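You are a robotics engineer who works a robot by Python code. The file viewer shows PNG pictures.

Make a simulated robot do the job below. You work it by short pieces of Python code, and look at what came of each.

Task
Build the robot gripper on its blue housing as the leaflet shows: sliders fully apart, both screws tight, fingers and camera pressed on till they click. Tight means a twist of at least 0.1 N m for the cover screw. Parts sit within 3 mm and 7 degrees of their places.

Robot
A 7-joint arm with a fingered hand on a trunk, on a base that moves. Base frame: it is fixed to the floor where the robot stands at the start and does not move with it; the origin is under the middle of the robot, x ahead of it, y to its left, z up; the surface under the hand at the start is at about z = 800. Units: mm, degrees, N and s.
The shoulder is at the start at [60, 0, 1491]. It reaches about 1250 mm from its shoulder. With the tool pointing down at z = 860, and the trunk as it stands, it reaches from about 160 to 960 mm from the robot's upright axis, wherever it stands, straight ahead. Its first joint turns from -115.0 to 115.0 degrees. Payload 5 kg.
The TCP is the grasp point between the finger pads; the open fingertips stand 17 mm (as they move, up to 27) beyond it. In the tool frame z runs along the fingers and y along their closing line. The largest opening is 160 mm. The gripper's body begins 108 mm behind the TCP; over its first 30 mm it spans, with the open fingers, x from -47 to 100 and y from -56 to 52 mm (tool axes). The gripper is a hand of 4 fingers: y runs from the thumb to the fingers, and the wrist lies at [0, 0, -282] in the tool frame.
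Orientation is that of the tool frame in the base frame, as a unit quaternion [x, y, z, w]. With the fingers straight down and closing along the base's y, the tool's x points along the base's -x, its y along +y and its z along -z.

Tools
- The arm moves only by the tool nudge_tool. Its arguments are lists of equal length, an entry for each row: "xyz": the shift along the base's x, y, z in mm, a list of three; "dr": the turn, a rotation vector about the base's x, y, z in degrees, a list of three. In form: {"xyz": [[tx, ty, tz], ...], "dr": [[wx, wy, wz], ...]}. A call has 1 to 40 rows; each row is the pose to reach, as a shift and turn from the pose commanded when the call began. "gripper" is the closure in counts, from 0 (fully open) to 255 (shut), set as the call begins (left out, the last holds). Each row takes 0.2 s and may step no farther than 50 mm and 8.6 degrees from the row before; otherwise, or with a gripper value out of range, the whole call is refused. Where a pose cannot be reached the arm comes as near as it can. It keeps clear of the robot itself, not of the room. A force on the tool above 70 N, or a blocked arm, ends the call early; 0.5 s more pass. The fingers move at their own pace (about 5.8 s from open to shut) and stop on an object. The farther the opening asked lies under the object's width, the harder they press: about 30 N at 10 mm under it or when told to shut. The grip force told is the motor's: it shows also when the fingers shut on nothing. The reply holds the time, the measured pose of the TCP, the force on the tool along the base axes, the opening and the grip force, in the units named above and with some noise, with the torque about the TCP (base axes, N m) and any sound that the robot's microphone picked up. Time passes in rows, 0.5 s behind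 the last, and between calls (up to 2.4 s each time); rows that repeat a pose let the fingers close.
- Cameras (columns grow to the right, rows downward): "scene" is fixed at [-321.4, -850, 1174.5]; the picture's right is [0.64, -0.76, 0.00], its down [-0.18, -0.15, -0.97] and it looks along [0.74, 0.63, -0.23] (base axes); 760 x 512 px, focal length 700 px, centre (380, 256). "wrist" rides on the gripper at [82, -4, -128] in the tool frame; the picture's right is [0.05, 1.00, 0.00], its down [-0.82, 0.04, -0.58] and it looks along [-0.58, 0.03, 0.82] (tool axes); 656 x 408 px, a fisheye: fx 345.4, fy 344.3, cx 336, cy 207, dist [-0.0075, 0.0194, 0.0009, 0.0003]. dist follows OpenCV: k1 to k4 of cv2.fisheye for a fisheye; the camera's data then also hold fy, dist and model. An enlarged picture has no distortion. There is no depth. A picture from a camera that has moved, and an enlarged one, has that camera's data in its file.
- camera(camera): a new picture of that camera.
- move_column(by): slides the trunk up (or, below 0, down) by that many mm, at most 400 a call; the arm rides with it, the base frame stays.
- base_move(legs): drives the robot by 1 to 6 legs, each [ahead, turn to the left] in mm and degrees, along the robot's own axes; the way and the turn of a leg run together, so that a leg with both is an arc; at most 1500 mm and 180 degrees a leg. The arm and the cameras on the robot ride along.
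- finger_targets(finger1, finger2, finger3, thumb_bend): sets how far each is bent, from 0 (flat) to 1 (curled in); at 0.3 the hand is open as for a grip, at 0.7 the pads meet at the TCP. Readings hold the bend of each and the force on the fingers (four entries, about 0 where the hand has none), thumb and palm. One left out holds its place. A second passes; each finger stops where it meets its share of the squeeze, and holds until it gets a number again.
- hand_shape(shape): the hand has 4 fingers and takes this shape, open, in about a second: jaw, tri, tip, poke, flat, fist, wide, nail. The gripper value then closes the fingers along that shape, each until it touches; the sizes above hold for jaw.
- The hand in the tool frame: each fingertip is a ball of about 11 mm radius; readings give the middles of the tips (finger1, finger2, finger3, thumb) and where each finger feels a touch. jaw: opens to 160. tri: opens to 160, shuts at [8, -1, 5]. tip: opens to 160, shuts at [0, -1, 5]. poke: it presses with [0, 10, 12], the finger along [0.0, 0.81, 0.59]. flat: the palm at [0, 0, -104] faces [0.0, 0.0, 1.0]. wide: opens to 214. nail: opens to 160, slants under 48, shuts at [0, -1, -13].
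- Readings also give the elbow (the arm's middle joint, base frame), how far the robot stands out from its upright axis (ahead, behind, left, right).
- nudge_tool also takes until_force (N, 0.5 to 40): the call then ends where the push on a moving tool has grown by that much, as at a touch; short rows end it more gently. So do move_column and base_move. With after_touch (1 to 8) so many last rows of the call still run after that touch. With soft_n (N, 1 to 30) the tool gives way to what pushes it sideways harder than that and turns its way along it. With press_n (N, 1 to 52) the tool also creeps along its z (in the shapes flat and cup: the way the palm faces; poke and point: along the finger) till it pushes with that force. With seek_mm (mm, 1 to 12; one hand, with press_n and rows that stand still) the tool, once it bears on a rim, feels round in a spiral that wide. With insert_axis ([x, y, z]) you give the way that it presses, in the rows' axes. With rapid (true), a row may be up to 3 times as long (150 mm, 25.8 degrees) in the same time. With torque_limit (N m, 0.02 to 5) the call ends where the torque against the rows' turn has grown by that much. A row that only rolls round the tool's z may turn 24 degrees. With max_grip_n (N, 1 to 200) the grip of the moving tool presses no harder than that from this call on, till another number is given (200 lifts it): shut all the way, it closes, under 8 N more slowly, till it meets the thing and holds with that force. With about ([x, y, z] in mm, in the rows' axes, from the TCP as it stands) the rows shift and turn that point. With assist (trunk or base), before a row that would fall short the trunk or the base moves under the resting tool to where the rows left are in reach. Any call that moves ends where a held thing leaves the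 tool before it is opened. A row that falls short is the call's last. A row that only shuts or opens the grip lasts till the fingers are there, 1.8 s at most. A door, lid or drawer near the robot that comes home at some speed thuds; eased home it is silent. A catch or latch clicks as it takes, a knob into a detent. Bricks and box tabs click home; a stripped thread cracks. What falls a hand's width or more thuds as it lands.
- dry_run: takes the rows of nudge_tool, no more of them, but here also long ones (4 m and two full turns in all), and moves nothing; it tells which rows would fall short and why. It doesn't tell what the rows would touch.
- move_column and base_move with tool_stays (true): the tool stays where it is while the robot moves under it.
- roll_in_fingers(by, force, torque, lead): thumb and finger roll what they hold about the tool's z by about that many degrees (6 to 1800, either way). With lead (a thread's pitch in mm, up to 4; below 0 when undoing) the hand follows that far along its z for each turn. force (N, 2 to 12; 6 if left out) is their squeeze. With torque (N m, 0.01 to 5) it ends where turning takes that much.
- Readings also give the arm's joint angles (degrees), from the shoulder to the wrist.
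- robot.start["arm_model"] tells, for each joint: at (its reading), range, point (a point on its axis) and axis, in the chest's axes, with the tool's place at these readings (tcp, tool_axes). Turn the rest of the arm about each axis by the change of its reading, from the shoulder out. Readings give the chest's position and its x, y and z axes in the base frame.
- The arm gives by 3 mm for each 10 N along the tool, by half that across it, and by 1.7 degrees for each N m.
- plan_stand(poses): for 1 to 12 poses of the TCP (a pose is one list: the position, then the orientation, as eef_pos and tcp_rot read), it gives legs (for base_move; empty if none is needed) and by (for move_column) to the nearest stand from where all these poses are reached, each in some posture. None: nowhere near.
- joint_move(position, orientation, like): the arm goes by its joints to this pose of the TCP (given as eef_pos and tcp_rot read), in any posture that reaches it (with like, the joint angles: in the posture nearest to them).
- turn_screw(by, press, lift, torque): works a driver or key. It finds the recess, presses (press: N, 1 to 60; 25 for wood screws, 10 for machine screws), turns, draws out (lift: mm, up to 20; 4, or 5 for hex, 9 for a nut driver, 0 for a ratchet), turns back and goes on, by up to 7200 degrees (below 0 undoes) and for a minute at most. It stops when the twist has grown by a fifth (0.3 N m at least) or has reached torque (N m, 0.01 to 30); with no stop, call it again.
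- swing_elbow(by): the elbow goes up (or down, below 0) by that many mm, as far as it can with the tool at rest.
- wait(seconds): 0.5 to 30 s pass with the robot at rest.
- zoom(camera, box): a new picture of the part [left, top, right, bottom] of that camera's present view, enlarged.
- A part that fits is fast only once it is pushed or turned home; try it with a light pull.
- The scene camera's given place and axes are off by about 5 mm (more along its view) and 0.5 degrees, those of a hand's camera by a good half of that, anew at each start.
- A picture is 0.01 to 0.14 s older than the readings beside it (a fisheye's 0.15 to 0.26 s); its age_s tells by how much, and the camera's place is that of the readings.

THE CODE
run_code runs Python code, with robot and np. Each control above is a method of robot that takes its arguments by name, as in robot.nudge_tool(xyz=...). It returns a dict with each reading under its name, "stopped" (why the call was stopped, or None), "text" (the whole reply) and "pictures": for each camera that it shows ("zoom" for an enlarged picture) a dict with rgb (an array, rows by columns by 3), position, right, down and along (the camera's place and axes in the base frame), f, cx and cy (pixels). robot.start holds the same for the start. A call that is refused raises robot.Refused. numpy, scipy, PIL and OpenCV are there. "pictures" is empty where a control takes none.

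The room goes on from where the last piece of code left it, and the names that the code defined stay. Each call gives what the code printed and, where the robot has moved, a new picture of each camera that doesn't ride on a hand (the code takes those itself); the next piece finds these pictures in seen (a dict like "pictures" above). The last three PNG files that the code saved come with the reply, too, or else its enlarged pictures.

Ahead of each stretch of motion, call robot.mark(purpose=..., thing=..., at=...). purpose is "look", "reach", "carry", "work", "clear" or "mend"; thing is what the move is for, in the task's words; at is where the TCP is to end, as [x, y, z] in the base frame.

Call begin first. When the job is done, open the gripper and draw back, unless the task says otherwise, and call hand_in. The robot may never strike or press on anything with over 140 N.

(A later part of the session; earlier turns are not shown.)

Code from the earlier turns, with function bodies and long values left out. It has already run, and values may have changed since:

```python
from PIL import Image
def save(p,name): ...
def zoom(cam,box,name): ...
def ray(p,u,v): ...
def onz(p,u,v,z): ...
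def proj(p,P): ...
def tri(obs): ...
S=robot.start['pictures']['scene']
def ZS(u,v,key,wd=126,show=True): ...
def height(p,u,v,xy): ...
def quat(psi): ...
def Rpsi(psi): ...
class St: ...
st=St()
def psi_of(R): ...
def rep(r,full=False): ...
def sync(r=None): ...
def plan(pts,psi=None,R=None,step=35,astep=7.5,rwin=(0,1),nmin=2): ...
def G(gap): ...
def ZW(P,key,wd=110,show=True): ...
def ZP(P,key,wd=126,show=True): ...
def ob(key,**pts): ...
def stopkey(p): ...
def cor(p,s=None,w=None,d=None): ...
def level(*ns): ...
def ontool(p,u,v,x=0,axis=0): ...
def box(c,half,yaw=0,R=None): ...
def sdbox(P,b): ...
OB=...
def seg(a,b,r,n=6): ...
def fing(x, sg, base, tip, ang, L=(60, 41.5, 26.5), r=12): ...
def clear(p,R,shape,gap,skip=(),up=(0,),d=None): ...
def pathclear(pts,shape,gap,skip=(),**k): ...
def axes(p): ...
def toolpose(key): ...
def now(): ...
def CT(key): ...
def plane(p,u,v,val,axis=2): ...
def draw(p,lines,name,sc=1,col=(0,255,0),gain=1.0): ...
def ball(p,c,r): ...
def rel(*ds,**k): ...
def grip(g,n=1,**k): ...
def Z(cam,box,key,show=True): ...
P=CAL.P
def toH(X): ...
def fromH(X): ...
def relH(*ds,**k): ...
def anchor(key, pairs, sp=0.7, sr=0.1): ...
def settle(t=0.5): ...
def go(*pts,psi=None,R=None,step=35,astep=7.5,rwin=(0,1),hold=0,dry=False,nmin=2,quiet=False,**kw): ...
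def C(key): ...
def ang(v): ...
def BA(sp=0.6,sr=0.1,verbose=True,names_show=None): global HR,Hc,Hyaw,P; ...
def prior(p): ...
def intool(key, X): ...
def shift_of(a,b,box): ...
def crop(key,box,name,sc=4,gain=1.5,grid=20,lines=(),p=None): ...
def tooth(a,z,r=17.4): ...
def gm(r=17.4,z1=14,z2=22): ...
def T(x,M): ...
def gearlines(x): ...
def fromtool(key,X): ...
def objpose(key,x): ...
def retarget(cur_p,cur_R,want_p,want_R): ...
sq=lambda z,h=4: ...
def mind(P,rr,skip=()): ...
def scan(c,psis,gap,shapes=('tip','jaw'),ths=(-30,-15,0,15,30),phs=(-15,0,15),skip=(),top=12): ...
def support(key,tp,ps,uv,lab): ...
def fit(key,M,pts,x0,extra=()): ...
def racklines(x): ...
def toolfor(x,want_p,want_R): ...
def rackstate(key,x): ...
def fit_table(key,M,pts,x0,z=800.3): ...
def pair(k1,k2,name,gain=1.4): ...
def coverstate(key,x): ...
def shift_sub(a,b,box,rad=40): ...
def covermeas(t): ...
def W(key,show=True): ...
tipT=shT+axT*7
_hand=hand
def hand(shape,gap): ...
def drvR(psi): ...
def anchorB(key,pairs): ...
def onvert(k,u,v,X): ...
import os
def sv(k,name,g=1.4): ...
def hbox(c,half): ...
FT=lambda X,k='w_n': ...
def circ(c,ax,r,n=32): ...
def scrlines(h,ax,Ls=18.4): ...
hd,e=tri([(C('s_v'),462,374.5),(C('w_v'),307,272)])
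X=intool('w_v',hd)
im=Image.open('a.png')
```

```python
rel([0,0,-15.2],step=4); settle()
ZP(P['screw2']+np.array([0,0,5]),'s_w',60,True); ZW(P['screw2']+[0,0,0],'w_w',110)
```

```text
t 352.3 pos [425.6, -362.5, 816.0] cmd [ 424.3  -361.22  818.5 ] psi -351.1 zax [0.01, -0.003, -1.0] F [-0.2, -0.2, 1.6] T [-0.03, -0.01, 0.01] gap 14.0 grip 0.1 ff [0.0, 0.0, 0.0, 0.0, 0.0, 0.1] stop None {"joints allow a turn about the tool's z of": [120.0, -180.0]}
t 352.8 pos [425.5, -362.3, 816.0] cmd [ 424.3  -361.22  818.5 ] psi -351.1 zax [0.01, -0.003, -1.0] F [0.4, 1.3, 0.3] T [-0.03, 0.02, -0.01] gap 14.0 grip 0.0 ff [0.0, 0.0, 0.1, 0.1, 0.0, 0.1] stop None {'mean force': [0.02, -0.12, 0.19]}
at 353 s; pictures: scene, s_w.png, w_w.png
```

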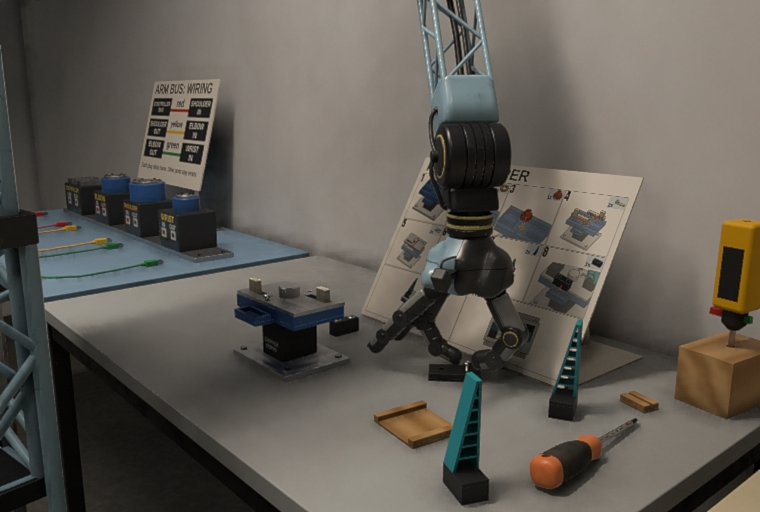

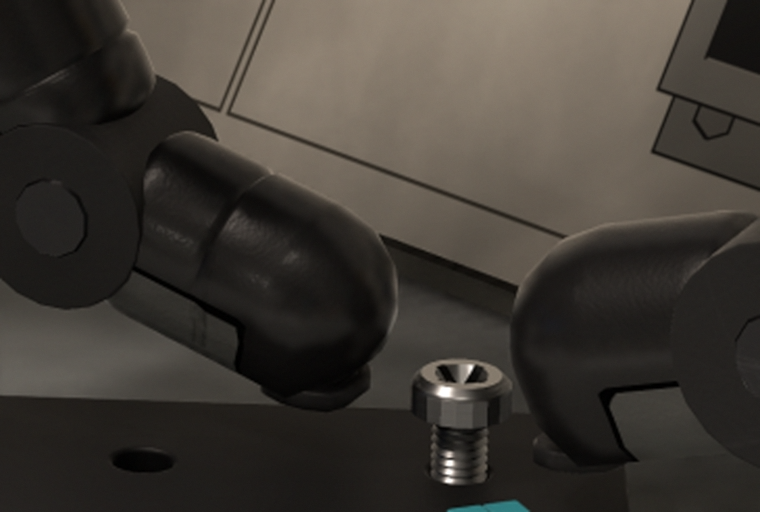

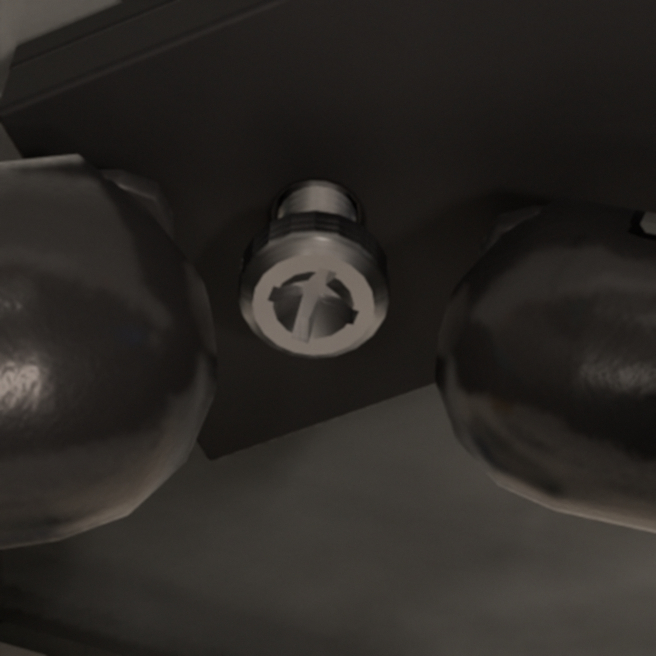

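```python
hd,e=tri([(C('s_w'),462,374.5),(C('w_w'),313.5,306)]); X=intool('w_w',hd); print('head',hd,e,X)
```

```text
head [ 424.98 -362.5   822.39] [0.1, 0.1] [-0.4  -1.31 -5.66]
at 353 s; pictures: none, as the robot has not moved
```

```python
grip(255,max_grip_n=3.5); r=settle(); print(r['fingertips'])
if r['finger_gap']>1.5 and r['finger forces'][1]>2:
    robot.mark(purpose='carry',thing='screw',at=[352.0,-134.0,899.0])
    rel([0,0,3],[0,0,12],[0,0,28],step=3.5); r=settle(); print(r['fingertips'])
ZP(st.p+np.array([0,0,-4]),'s_x',60,True); ZW(st.p+[0,0,0],'w_x',110)
```

```text
t 354.1 pos [425.9, -362.3, 817.1] cmd [ 424.3  -361.22  818.5 ] psi -351.1 zax [0.01, -0.003, -1.0] F [0.4, 1.1, 1.5] T [0.02, 0.02, 0.0] gap 3.9 grip 3.4 ff [0.1, 3.6, 0.1, 0.1, 3.5, 0.0] stop None {'mean force': [0.03, 0.12, 0.94], 'touch': [None, [1.0, 4.1, -4.0], None, [0.8, -6.6, -3.7]], "joints allow a turn about the tool's z of": [120.0, -180.0]}
[[29.7, 112.6, -6.2], [0.5, 11.8, -12.4], [-29.7, 112.5, -6.0], [0.7, -14.5, -14.1]]
t 354.6 pos [425.8, -362.4, 817.1] cmd [ 424.3  -361.22  818.5 ] psi -351.1 zax [0.01, -0.003, -1.0] F [0.0, -0.2, 2.0] T [0.03, 0.01, -0.02] gap 4.0 grip 3.5 ff [0.1, 3.8, 0.0, 0.0, 4.0, 0.0] stop None {'mean force': [0.26, -0.28, 2.72], 'touch': [None, [1.3, 4.4, -4.3], None, [0.5, -5.3, -4.2]]}
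[[30.8, 108.9, -2.9], [0.5, 11.8, -12.4], [-30.7, 108.1, -2.9], [0.7, -14.5, -14.1]]
t 357.0 pos [424.2, -362.6, 843.7] cmd [ 424.3  -361.22  846.5 ] psi -351.1 zax [0.01, -0.003, -1.0] F [-0.3, -0.7, -0.1] T [-0.01, 0.0, 0.03] gap 3.5 grip 3.1 ff [0.0, 3.3, 0.1, 0.0, 3.3, 0.1] stop None {'touch': [None, [-0.4, 5.3, -3.3], None, [0.0, -5.7, -3.2]], "joints allow a turn about the tool's z of": [120.0, -200.0]}
t 357.5 pos [424.2, -362.6, 843.5] cmd [ 424.3  -361.22  846.5 ] psi -351.1 zax [0.01, -0.003, -1.0] F [-0.1, -1.0, 0.2] T [0.01, -0.02, 0.02] gap 3.5 grip 3.8 ff [0.0, 3.2, 0.0, 0.0, 3.4, 0.1] stop None {'mean force': [-0.08, -0.25, 0.17], 'touch': [None, [0.6, 4.9, -3.0], None, [-0.1, -5.5, -2.8]]}
[[30.8, 108.9, -2.9], [0.5, 11.8, -12.4], [-30.7, 108.1, -2.9], [0.7, -14.5, -14.1]]
at 358 s; pictures: scene, s_x.png, w_x.png
```

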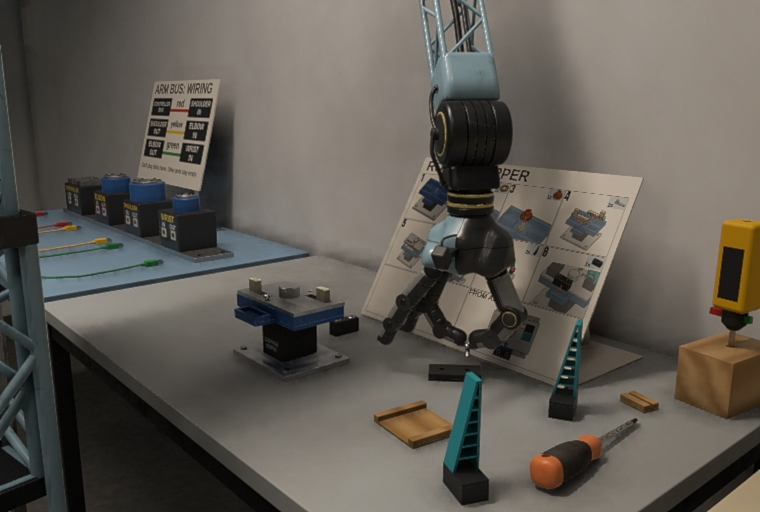

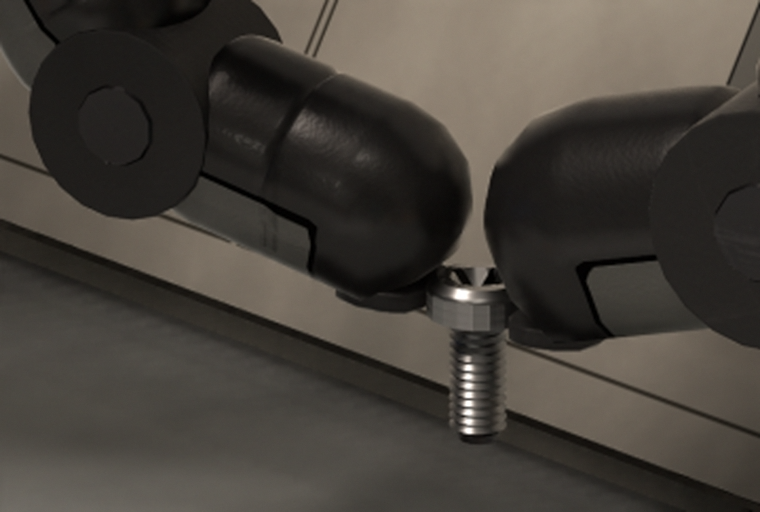

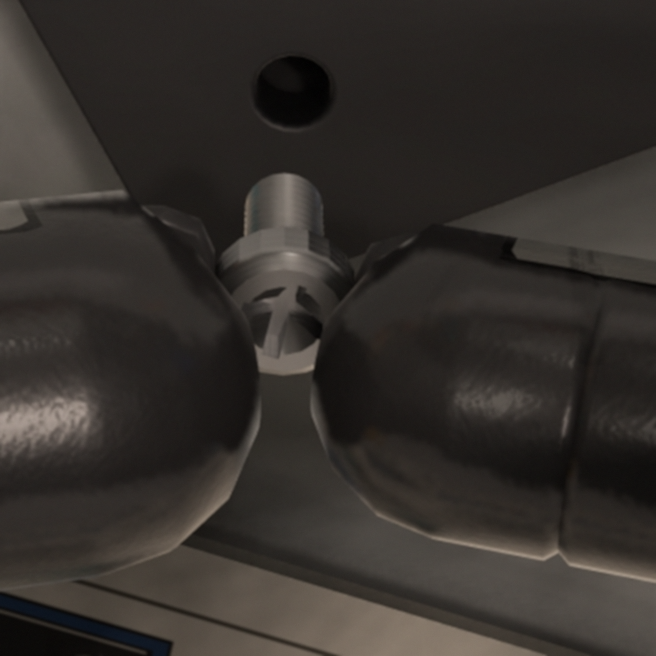

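```python
st.p[2]-=2.0
en,e=tri([(C('s_x'),478,430),(C('w_x'),284,206)]); print(en,e,intool('w_x',en))
hd,e=tri([(C('s_x'),477,275),(C('w_x'),284,324)]); print(hd,e,intool('w_x',hd))
def hand(shape,gap):
    if shape=='drv': return np.vstack([_hand('jaw',40),np.array(seg([0,4,-60],[0,2,50],28,8)+seg([1,1,60],tipT+[0,0,0],4,12))])
    if shape=='nail2':
        s=fing(0,-1,(34,-108),(gap/2+13,-14),75,(60,42,25),13)+fing(0,1,(38,-108),(gap/2+11,-12),70)
        for x in (30,-30): s+=fing(x,1,(38,-108),(107,-2),-20)+fing(x,1,(38,-108),(125,-14),-44)
        H=_hand('nail',gap); return np.vstack([np.array(s),H[H[:,2]<-115]])
    return _hand(shape,gap)
OB['scrF']=hbox([-35.5,0,9.5],[5,5,4.5])
for psi in (-346,-349,-352,-355):
    print(psi,clear(fromH(np.array([35.8,1,9.3])),Rpsi(psi),'nail2',4,skip=('knob1','knob2','knob3','knob4','knob5','knob6','knob7')))
H=hand('nail2',4); H=H[np.abs(H[:,0])>20]; Pp=Rpsi(-351).apply(H[:,:3])+fromH(np.array([35.8,1,9.3])); print((sdbox(Pp,OB['housing'])-H[:,3]).min())
```

```text
[ 424.83 -362.64  831.42] [0.03, 0.03] [-0.29 -1.07 12.96]
[ 424.38 -362.28  848.83] [0.04, 0.04] [-0.06 -0.71 -4.46]
-346 [('housing', 3), ('knob0', 7), ('post1', 8), ('post2', 10)]
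-349 [('housing', 5), ('knob0', 7), ('post2', 8), ('post1', 11)]
-352 [('housing', 5), ('post2', 6), ('knob0', 8), ('post1', 14)]
-355 [('post2', 4), ('housing', 5), ('knob0', 9), ('post1', 16)]
7.994969588116884
at 358 s; pictures: none, as the robot has not moved
```

```python
scrT=np.array([-0.25,-1.05,12.9])
R2=Rpsi(-350)
tgt=fromH(np.array([35.6,0,9.5]))-R2.apply(scrT)
pts=[np.array([421,-352,905.]),np.array([398,-285,955.]),np.array([362,-180,962.]),tgt+[0,-2,32],tgt]
print(tgt,pathclear(pts,'nail2',4,skip=('scr2',),psi=-350))
go(*pts,psi=-350,rwin=(0.1,0.8),step=25); r=settle(); print(r['fingertips'])
ZP(st.p+np.array([0,0,-10]),'s_y',60,True); ZW(st.p+[0,0,-8],'w_y',110); W('w_y0')
```

```text
[ 351.66 -133.97  912.1 ] [('knob0', 12), ('knob1', 12), ('knob2', 13), ('housing', 14)]
t 361.8 pos [352.7, -136.1, 912.0] cmd [ 351.66 -133.97  912.1 ] psi -350.1 zax [0.004, -0.002, -1.0] F [-0.2, 0.6, -0.6] T [-0.03, -0.02, -0.01] gap 3.5 grip 3.5 ff [0.0, 3.3, 0.0, 0.0, 2.8, 0.0] stop None {'touch': [None, [-0.2, 5.0, -2.4], None, [-0.1, -6.0, -1.4]], "joints allow a turn about the tool's z of": [90.0, -130.0]}
t 362.3 pos [352.8, -135.9, 912.1] cmd [ 351.66 -133.97  912.1 ] psi -350.1 zax [0.004, -0.002, -1.0] F [0.0, -0.2, 1.0] T [0.02, -0.02, -0.04] gap 3.5 grip 3.3 ff [0.0, 3.2, 0.0, 0.0, 2.8, 0.1] stop None {'mean force': [-0.18, 0.02, 0.01], 'touch': [None, [-0.7, 4.7, -2.4], None, [0.2, -5.8, -3.0]]}
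[[30.8, 108.9, -2.9], [0.5, 11.8, -12.4], [-30.7, 108.1, -2.9], [0.7, -14.5, -14.1]]
at 362 s; pictures: scene, s_y.png, w_y.png, w_y0.png
```

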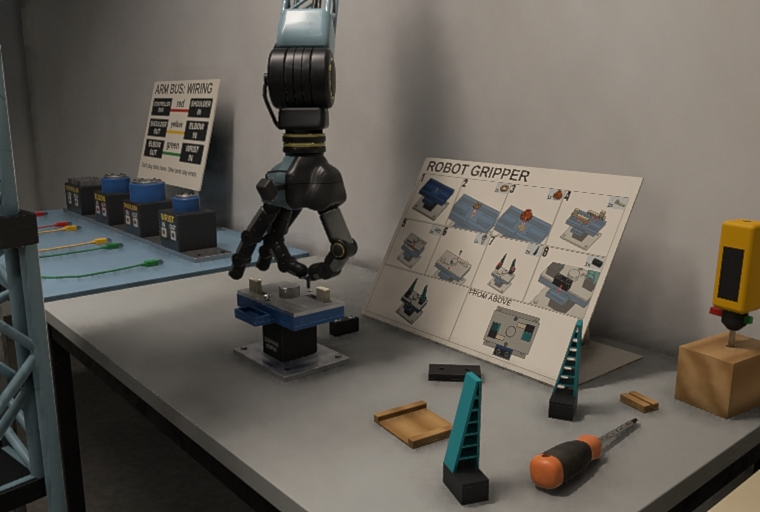

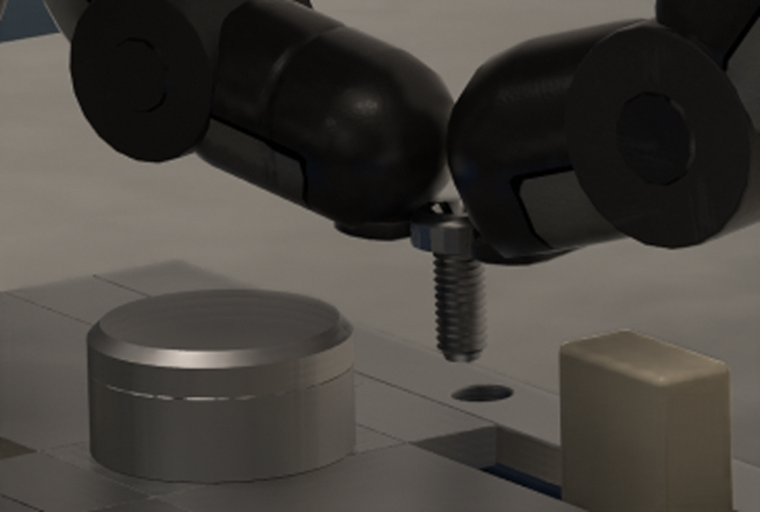

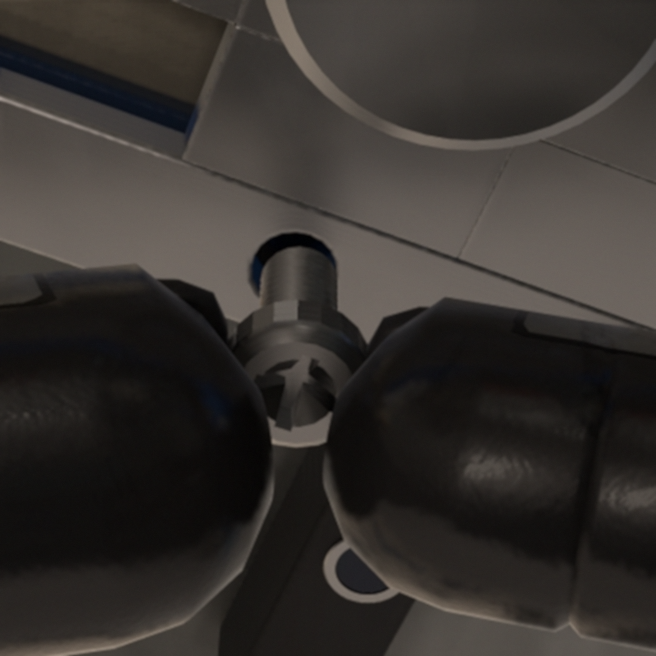

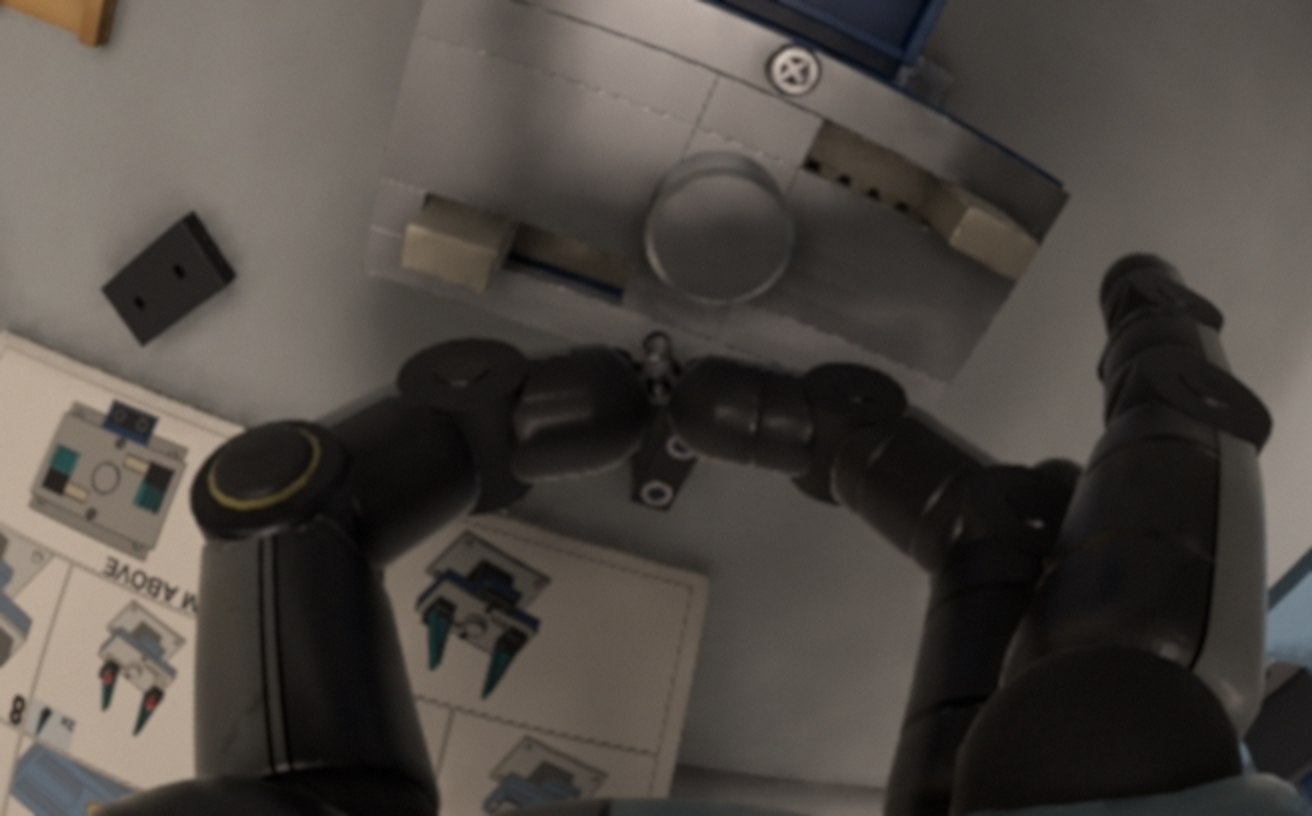

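```python
ho,e=tri([(C('s_y'),483,393),(C('w_y'),292.5,269)]); print('hole',ho,e,toH(ho))
en,e=tri([(C('s_y'),462,352),(C('w_y'),298,279)]); print('end',en,e,intool('w_y',en))
hd,e=tri([(C('s_y'),458,209),(C('w_y'),297,395)]); print('head',hd,e,intool('w_y',hd))
print(ho-en,ho-hd,toH(ho)-toH(en))
crop('w_y',[180,190,400,470],'c2.png',3,2.0,lines=[circ(ho,[0,0,1],3.65),circ(en,en-hd,3.05),circ(hd,en-hd,4.2)])
```

```text
hole [ 353.6  -135.25  894.62] [0.16, 0.16] [37.14 -0.05  4.91]
end [ 350.96 -135.03  900.19] [0.45, 0.45] [ 0.78 -0.64 11.89]
head [ 350.76 -134.91  917.31] [0.32, 0.32] [ 0.88 -0.52 -5.23]
[ 2.64 -0.22 -5.58] [  2.85  -0.34 -22.69] [ 2.65  0.2  -5.58]
at 362 s; pictures: c2.png
```

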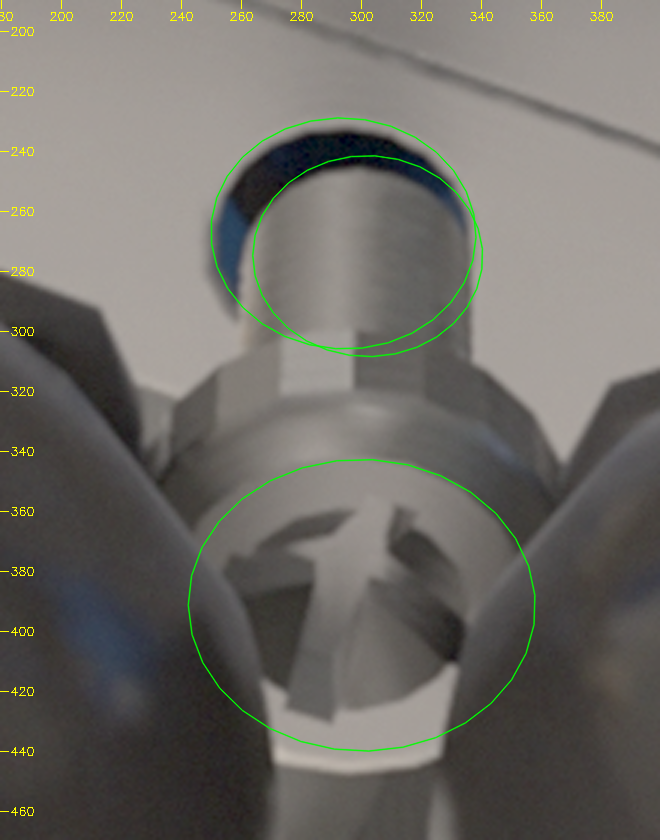

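```python
rel([1.7,-0.7,-3.8],step=1.5); settle()
ZS(*proj(S,fromH(np.array([35.6,0,12.4])))[0],'s_z',60,True); ZW(st.p+[0,0,-8],'w_z',110)
```

```text
t 363.5 pos [352.6, -135.0, 907.8] cmd [ 353.36 -134.67  908.3 ] psi -350.0 zax [0.008, -0.001, -1.0] F [-0.7, 0.6, -0.1] T [0.01, -0.01, 0.01] gap 3.5 grip 3.2 ff [0.0, 3.2, 0.0, 0.0, 2.9, 0.0] stop None {'touch': [None, [-0.2, 4.7, -3.1], None, [0.0, -6.2, -1.8]], "joints allow a turn about the tool's z of": [90.0, -130.0]}
t 364.0 pos [352.5, -135.2, 907.8] cmd [ 353.36 -134.67  908.3 ] psi -350.0 zax [0.008, -0.001, -1.0] F [-1.3, 0.0, 0.5] T [-0.02, -0.01, -0.01] gap 3.5 grip 3.4 ff [0.0, 3.2, 0.0, 0.0, 2.8, 0.1] stop None {'mean force': [-0.11, -0.2, 0.25], 'touch': [None, [-0.1, 4.6, -2.6], None, [0.6, -5.9, -1.5]]}
at 364 s; pictures: scene, s_z.png, w_z.png
```

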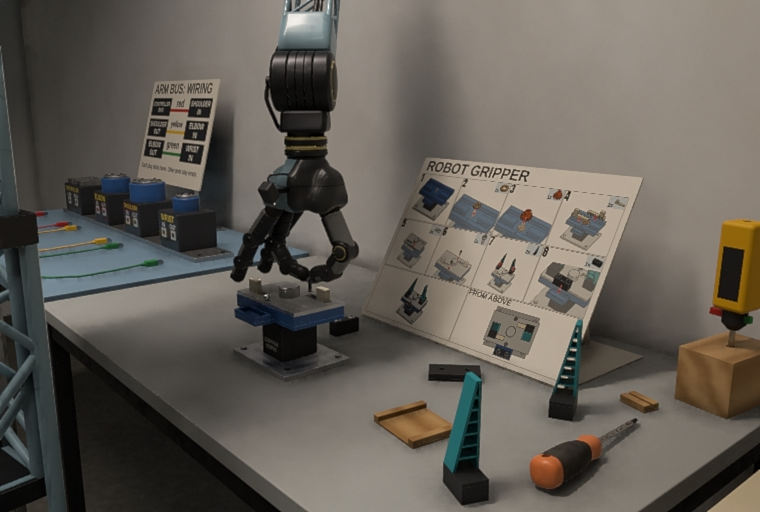

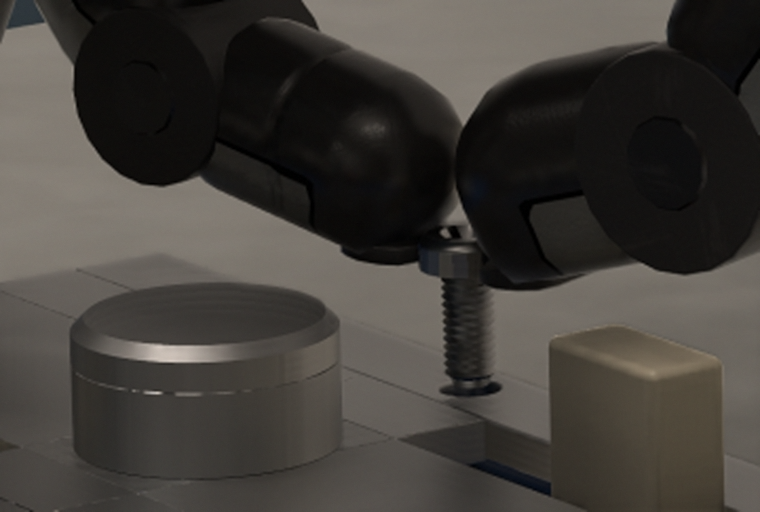

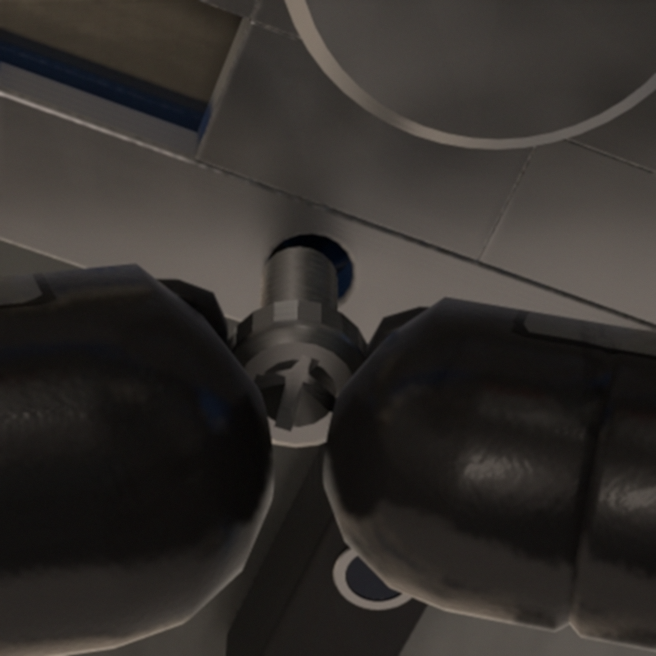

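```python
r=rel([0.1,0.7,-1.2],[0.0,0.8,-13],step=1.3,until_force=2); settle()
ZS(*proj(S,fromH(np.array([35.6,0,12.4])))[0],'s_a1',60,True); ZW(st.p+[0,0,-8],'w_a1',110)
```

```text
t 366.7 pos [353.8, -134.5, 899.3] cmd [ 353.43 -133.88  899.3 ] psi -350.0 zax [0.008, -0.001, -1.0] F [-1.2, 0.6, 0.6] T [0.01, 0.0, 0.01] gap 3.3 grip 3.6 ff [0.0, 3.9, 0.0, 0.0, 2.4, 0.1] stop stopped in row 11: the force on the tool changed by as much as was asked; the commanded pose now lies on the row's line, as far along as the tool got {'touch': [None, [0.9, 5.4, -2.1], None, [1.6, -5.0, -2.1]], "joints allow a turn about the tool's z of": [90.0, -120.0], 'stopped in row 11': "the force on the tool changed by as much as was asked; the commanded pose now lies on the row's line, as far along as the tool got"}
t 367.2 pos [353.9, -134.6, 899.3] cmd [ 353.43 -133.88  899.3 ] psi -350.0 zax [0.006, -0.001, -1.0] F [-2.1, 2.1, 0.5] T [-0.03, -0.01, 0.02] gap 3.3 grip 3.5 ff [0.0, 4.6, 0.0, 0.1, 1.7, 0.0] stop None {'mean force': [-1.04, 1.35, 0.32], 'touch': [None, [1.5, 5.1, -2.9], None, [1.7, -5.5, -1.9]]}
at 367 s; pictures: scene, s_a1.png, w_a1.png
```

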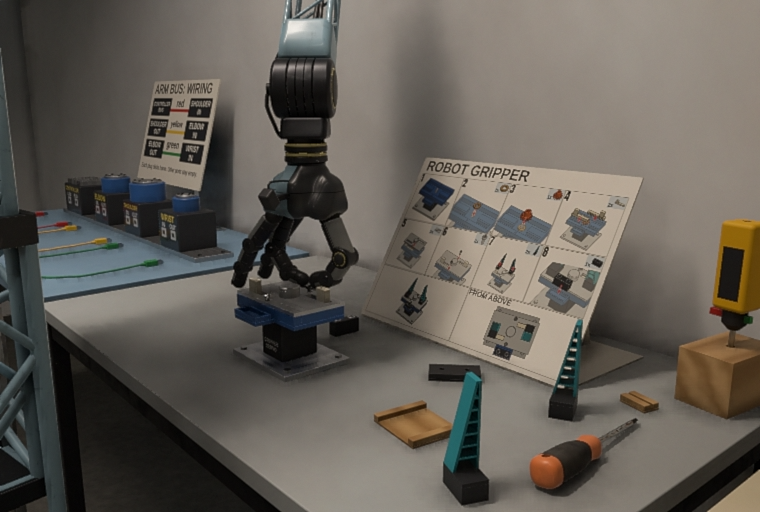

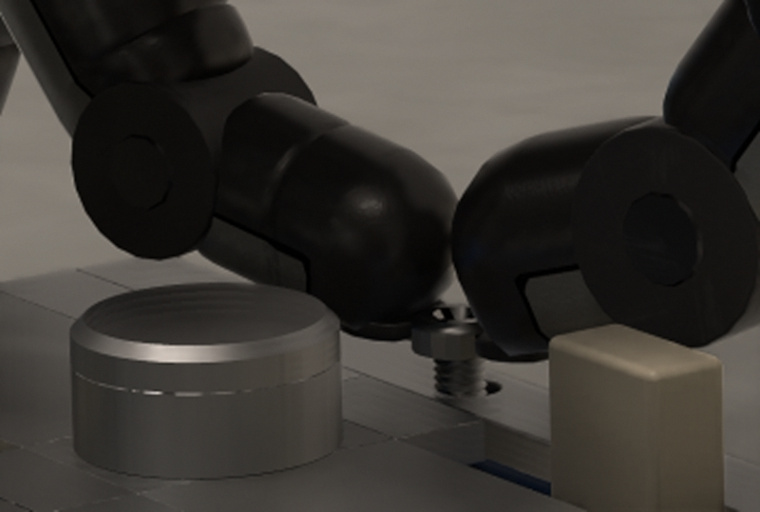

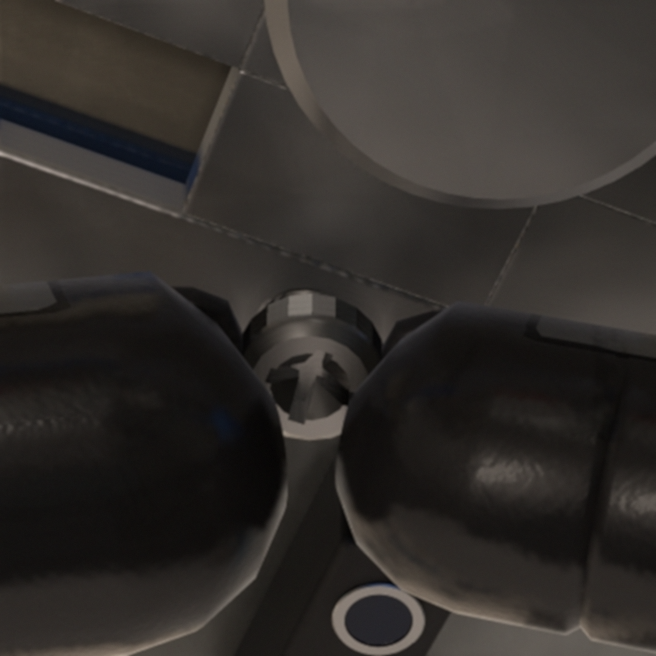

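```python
robot.mark(purpose='clear',thing='screw',at=[385.0,-270.0,1010.0])
grip(G(13))
OB['scrB']=hbox([35.5,0,9.5],[5,5,4.5]); OB.pop('scr2')
pts=[st.p+[0,0,12],st.p+[0,0,42],np.array([362,-185,985.]),np.array([385,-270,1010.])]
print(pathclear(pts,'nail2',13,skip=('scrB',),psi=-325,rwin=(0.3,1)),clear(pts[-1],Rpsi(-325),'jaw',160))
go(*pts,psi=-325,rwin=(0.3,1),step=25)
r=robot.hand_shape(shape='jaw'); rep(r)
ZP(fromH(np.array([0,0,5])),'s_a2',110,True); ZP(P['cross']+[0,0,-60],'s_a3',200,True)
```

```text
t 368.7 pos [354.9, -135.7, 898.4] cmd [ 353.43 -133.88  899.3 ] psi -350.1 zax [0.006, -0.001, -1.0] F [-1.0, 0.3, 0.1] T [0.03, 0.03, 0.03] gap 13.1 grip 0.0 ff [0.1, 0.1, 0.1, 0.0, 0.0, 0.0] stop None {'mean force': [-0.76, 0.58, -0.07], "joints allow a turn about the tool's z of": [90.0, -120.0]}
[[30.1, 124.4, -15.7], [-0.6, 16.2, -11.2], [-30.2, 119.8, -10.0], [0.3, -18.9, -14.3]]
[('housing', 7), ('post2', 10), ('knob0', 10), ('knob1', 10)] [('post2', 79), ('knob5', 95), ('knob6', 95), ('knob7', 95)]
t 371.6 pos [384.2, -270.7, 1009.9] cmd [ 385. -270. 1010.] psi -324.7 zax [0.013, -0.0, -1.0] F [-0.1, 0.0, -0.2] T [-0.03, 0.03, -0.01] gap 12.9 grip 0.1 ff [0.0, 0.0, 0.0, 0.1, 0.0, 0.0] stop None {"joints allow a turn about the tool's z of": [140.0, -290.0]}
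t 372.5 pos [384.2, -270.9, 1009.8] cmd [ 385. -270. 1010.] psi -324.8 zax [0.013, -0.002, -1.0] F [0.8, 0.7, -1.0] T [0.0, 0.0, -0.01] gap 159.1 grip 0.1 ff [0.1, 0.1, 0.0, 0.1, 0.1, 0.1] stop None {}
at 373 s; pictures: scene, s_a2.png, s_a3.png
```

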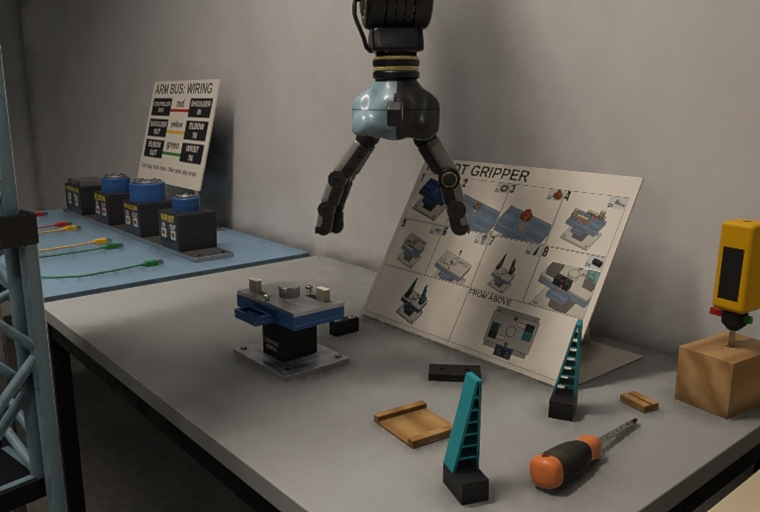

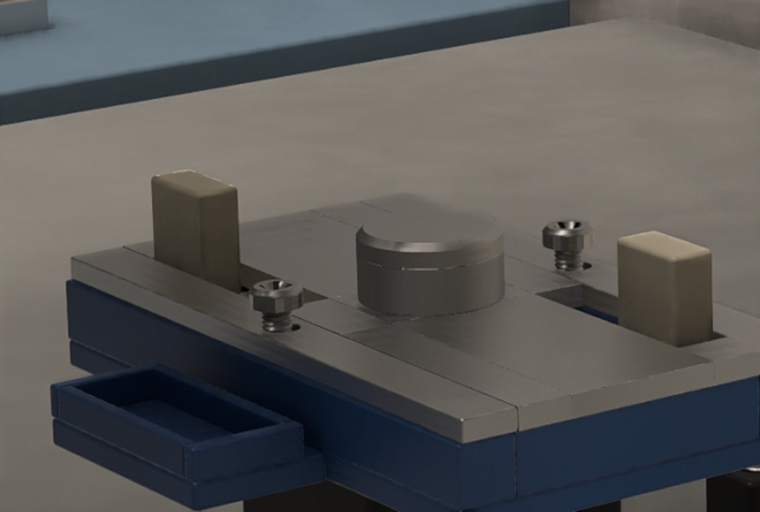

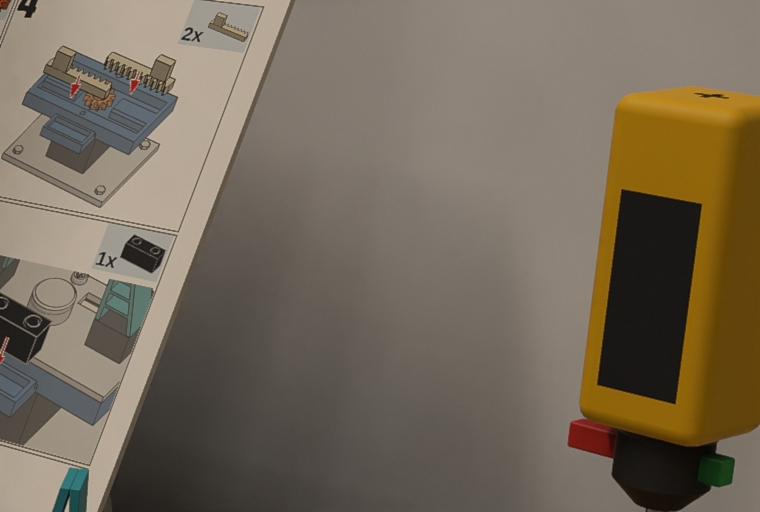

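```python
print(onvert('s_a3',711,96,P['cross']),P['cross'],proj(C('s_a3'),[P['patchTL'],P['patchTR'],P['patchBL'],P['patchBR']]))
pts=[np.array([420,-430,1055.]),np.array([480,-570,1080.]),np.array([550,-635,1080.]),np.array([578.5,-646.3,1062.])]
print(pathclear(pts[:2],'jaw',150,psi=-286.1),pathclear(pts,'jaw',64,psi=-286.1,rwin=(0,0.7)))
robot.mark(purpose='reach',thing='electric driver',at=[578.5,-646.3,953.0])
go(*pts,psi=-286.1,rwin=(0,0.7),nmin=24,gripper=G(62),max_grip_n=200); settle()
ZW(P['cross'],'w_a4',170); ZP(P['cross']+[0,0,0],'s_a4',140,True)
```

```text
[ 579.04 -648.73 1027.04] [ 578.65 -646.94 1027.03] [[615.88 189.69]
 [695.73 204.76]
 [595.52 385.7 ]
 [673.42 404.59]]
[('driver', 43), ('leaflet', 66), ('post2', 80), ('housing', 98)] [('wall', 21), ('driver', 25), ('post2', 92), ('leaflet', 93)]
t 377.8 pos [579.8, -647.8, 1061.3] cmd [ 578.5 -646.3 1062. ] psi -285.9 zax [0.006, 0.002, -1.0] F [0.0, 1.1, 0.3] T [0.01, 0.01, 0.01] gap 62.2 grip 0.1 ff [0.0, 0.0, 0.0, 0.0, 0.0, 0.1] stop None {"joints allow a turn about the tool's z of": [60.0, -340.0]}
t 378.3 pos [580.0, -647.7, 1061.4] cmd [ 578.5 -646.3 1062. ] psi -285.9 zax [0.009, 0.002, -1.0] F [-0.3, 0.3, 0.4] T [0.03, -0.02, 0.0] gap 62.2 grip 0.2 ff [0.0, 0.0, 0.1, 0.0, 0.0, 0.0] stop None {'mean force': [0.14, -0.67, 0.05]}
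at 378 s; pictures: scene, w_a4.png, s_a4.png
```

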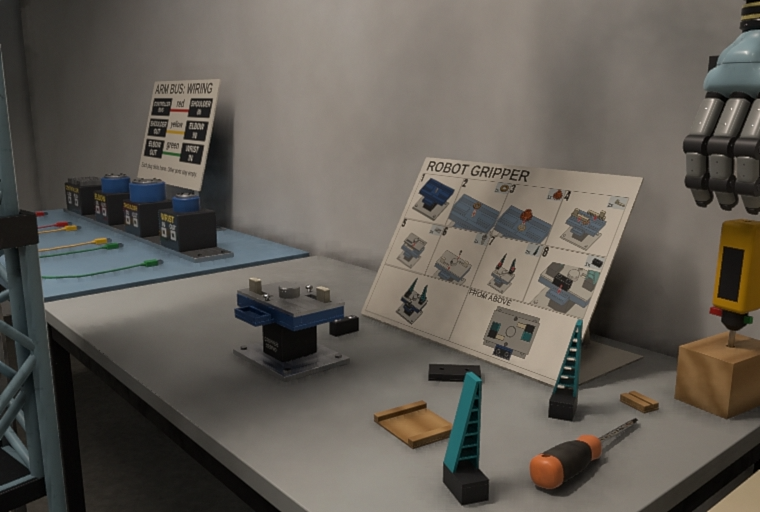

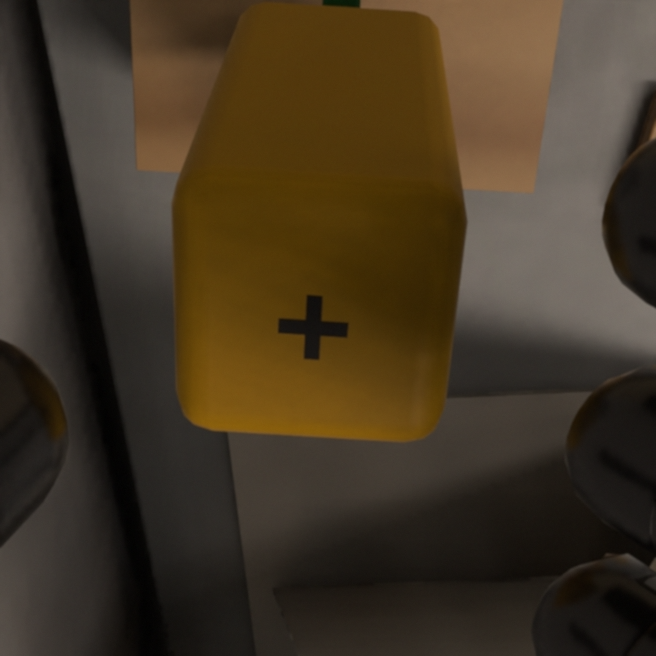

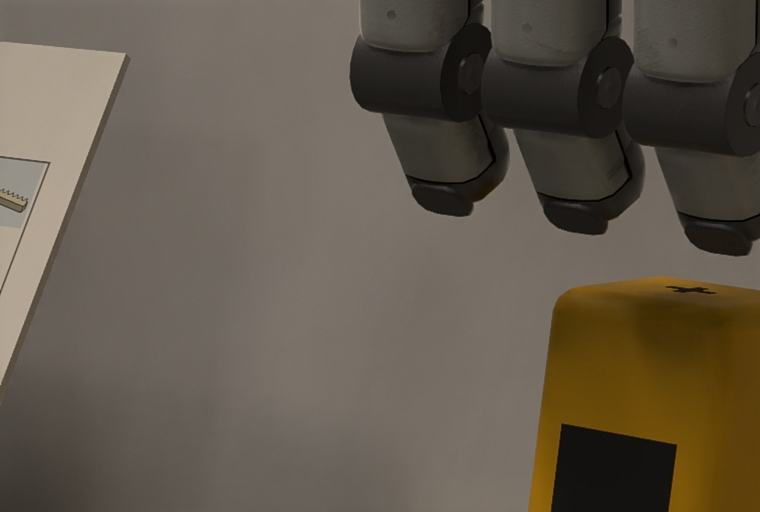

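```python
cr,e=tri([(C('s_a4'),690,290),(C('w_a4'),313,327.5)]); X=intool('w_a4',cr); print(cr,e,X)
ax=(cr-P['bhole']); ax/=np.linalg.norm(ax); mid=cr-ax*74; print(mid,intool('w_a4',mid), fromtool('w_a4',[0,0,0]))
d=mid-fromtool('w_a4',[0,1.0,0]); d[2]=953-st.p[2]; print(d)
if np.linalg.norm(d[:2])<5:
    rel(d*[0.5,0.5,0.25],d,step=20)
    grip(255); r=settle(); print(r['fingertips'])
    DRV_GRIP2=st.p.copy()
    W('w_a5')
```

```text
[ 579.67 -648.62 1027.  ] [0.01, 0.01] [ 1.54 -1.48 34.55]
[ 577.66 -648.28  953.03] [  2.07   0.96 108.51] [ 578.44 -646.83 1061.56]
[   0.18   -1.72 -109.  ]
t 380.2 pos [579.4, -649.5, 952.3] cmd [ 578.68 -648.02  953.  ] psi -285.9 zax [0.008, 0.003, -1.0] F [0.4, 0.0, 0.2] T [0.0, -0.02, 0.03] gap 62.2 grip 0.0 ff [0.0, 0.0, 0.0, 0.1, 0.0, 0.1] stop None {"joints allow a turn about the tool's z of": [60.0, -340.0]}
t 382.9 pos [579.5, -649.2, 952.2] cmd [ 578.68 -648.02  953.  ] psi -285.9 zax [0.008, 0.003, -1.0] F [-1.0, 0.2, 0.1] T [0.03, 0.05, 0.03] gap 25.8 grip 21.1 ff [1.8, 10.0, 3.2, 0.0, 13.9, 0.0] stop None {'mean force': [-0.41, 0.29, 0.14], 'touch': [[20.1, 22.1, -11.1], [-0.9, 25.2, 7.5], [-21.5, 19.1, 2.8], [0.0, -17.0, 2.1]], "joints allow a turn about the tool's z of": [60.0, -340.0]}
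[[30.3, 5.1, 4.4], [0.1, 32.9, 6.7], [-29.0, 16.6, 4.9], [0.4, -26.8, 2.8]]
t 383.4 pos [579.5, -649.1, 952.1] cmd [ 578.68 -648.02  953.  ] psi -285.8 zax [0.008, 0.006, -1.0] F [0.0, -0.5, -0.5] T [0.02, 0.03, 0.03] gap 25.4 grip 20.9 ff [2.5, 11.7, 3.7, 0.0, 16.4, 0.1] stop None {'mean force': [-0.27, 0.02, -0.19], 'touch': [[20.0, 21.8, -10.5], [-0.4, 25.1, 7.0], [-21.1, 19.3, 1.5], [0.2, -16.7, 2.4]]}
[[29.9, 3.6, 3.7], [0.1, 32.9, 6.7], [-29.6, 15.5, 5.1], [0.4, -26.8, 2.8]]
at 383 s; pictures: scene, w_a5.png
```

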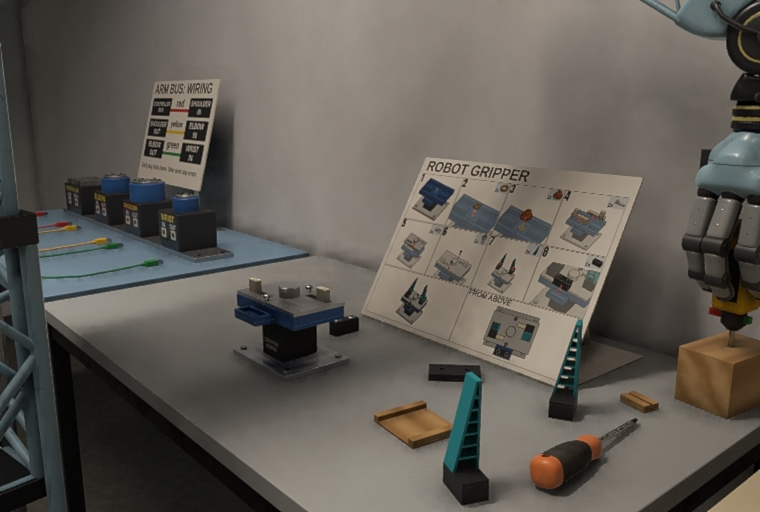

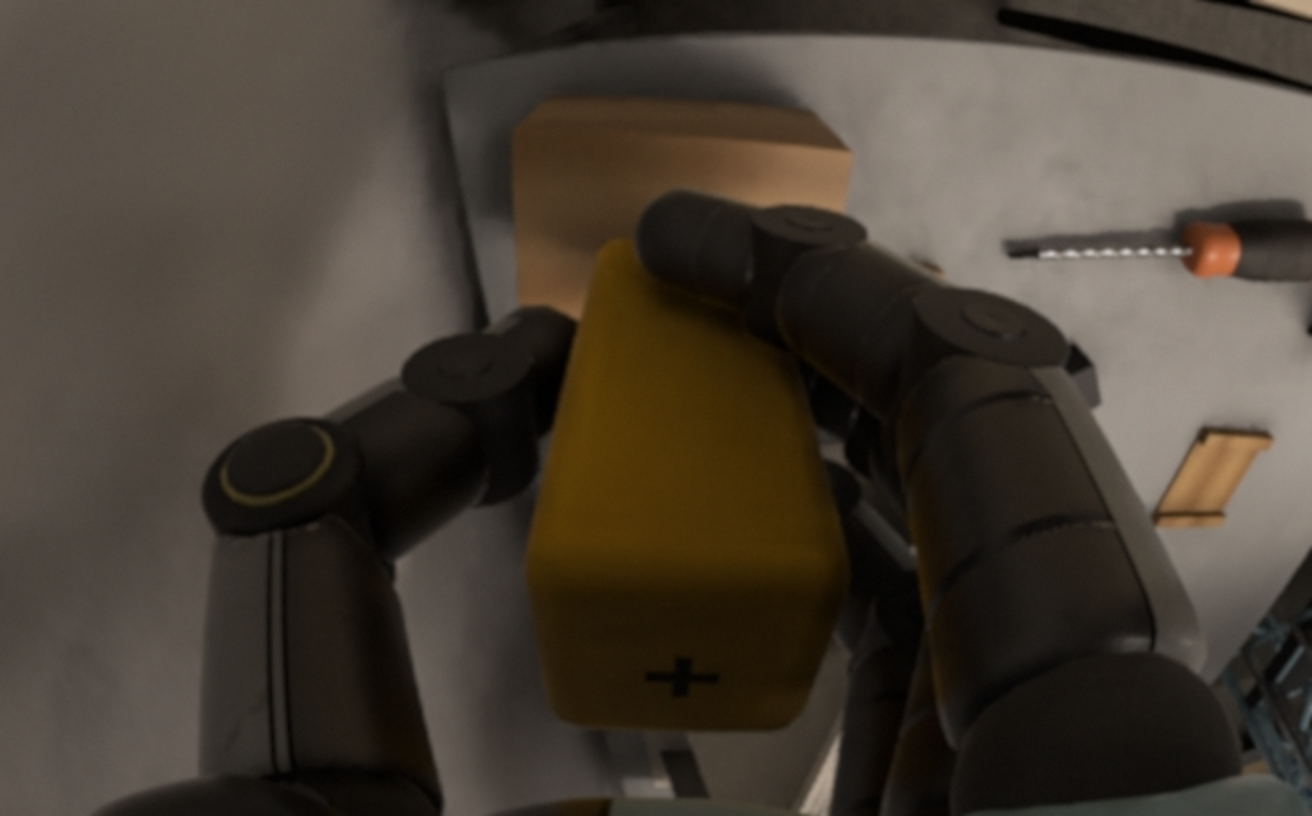

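```python
r=settle(1.0); print(r['fingertips'])
tipT=np.array([1.9,1.2,145.8]); axT=np.array([0.012,-0.015,1.0]); axT/=np.linalg.norm(axT)
for nm,u in (('B',35.5),('F',-35.5)):
    for psi in (-286,-320):
        RD=drvR(psi); tgt=fromH(np.array([u,0,14+8.]))-RD.apply(tipT)
        pts=[st.p+[0,0,50],st.p+[0,0,92],[545,-625,1075],[440,-480,1095],[370,-250,1095],tgt+[0,-8,28],tgt]
        print(nm,psi,tgt); go(*pts,R=RD,rwin=(0.2,0.9),dry=True)
```

```text
t 384.4 pos [579.6, -649.3, 952.2] cmd [ 578.68 -648.02  953.  ] psi -285.8 zax [0.008, 0.006, -1.0] F [0.1, -0.2, -0.5] T [-0.01, 0.03, 0.01] gap 25.0 grip 21.1 ff [2.5, 12.5, 3.8, 0.0, 16.7, 0.0] stop None {'mean force': [0.18, 0.01, 0.16], 'touch': [[19.6, 22.1, -10.5], [-0.1, 24.9, 6.8], [-22.5, 19.8, 1.8], [-0.3, -16.5, 2.9]]}
[[29.9, 3.6, 3.7], [0.1, 32.9, 6.7], [-29.6, 15.5, 5.1], [0.4, -26.8, 2.8]]
B -286 [ 355.28 -135.73 1057.48]
27 would fall short: row 25 (row 25: joint 4 at its end (1 is at the shoulder); short by 9.0 mm and 0.0 degrees; another posture of the arm reaches the last pose; with assist the robot looks for a place from which the rows are in reach)
fingertips at the last pose, as now bent (base frame): [[344.0, -165.0, 1052.0], [324.0, -128.0, 1050.0], [350.0, -104.0, 1052.0], [382.0, -144.0, 1053.0]]
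B -320 [ 354.28 -137.44 1057.48]
27 would fall short: row 25 (row 25: joint 4 at its end (1 is at the shoulder); short by 17.0 mm and 0.0 degrees; another posture of the arm reaches the last pose; with assist the robot looks for a place from which the rows are in reach)
fingertips at the last pose, as now bent (base frame): [[329.0, -155.0, 1052.0], [334.0, -113.0, 1050.0], [368.0, -108.0, 1052.0], [372.0, -159.0, 1053.0]]
F -286 [ 285.17 -124.58 1057.48]
29 would fall short: row 24, 25, 26, 27, 28, 29 (row 24: joint 4 at its end (1 is at the shoulder); short by 13.0 mm and 0.0 degrees; the last pose is in reach with the trunk moved by 100.0 mm; with assist the robot looks for a place from which the rows are in reach)
fingertips at the last pose, as now bent (base frame): [[274.0, -154.0, 1052.0], [254.0, -117.0, 1050.0], [279.0, -93.0, 1052.0], [312.0, -133.0, 1053.0]]
F -320 [ 284.16 -126.29 1057.48]
29 would fall short: row 24, 25, 26, 27, 28, 29 (row 24: joint 4 at its end (1 is at the shoulder); short by 16.0 mm and 1.0 degrees; the last pose is in reach with the trunk moved by 100.0 mm; with assist the robot looks for a place from which the rows are in reach)
fingertips at the last pose, as now bent (base frame): [[259.0, -144.0, 1052.0], [263.0, -102.0, 1050.0], [298.0, -97.0, 1052.0], [302.0, -148.0, 1053.0]]
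at 384 s; pictures: scene
```

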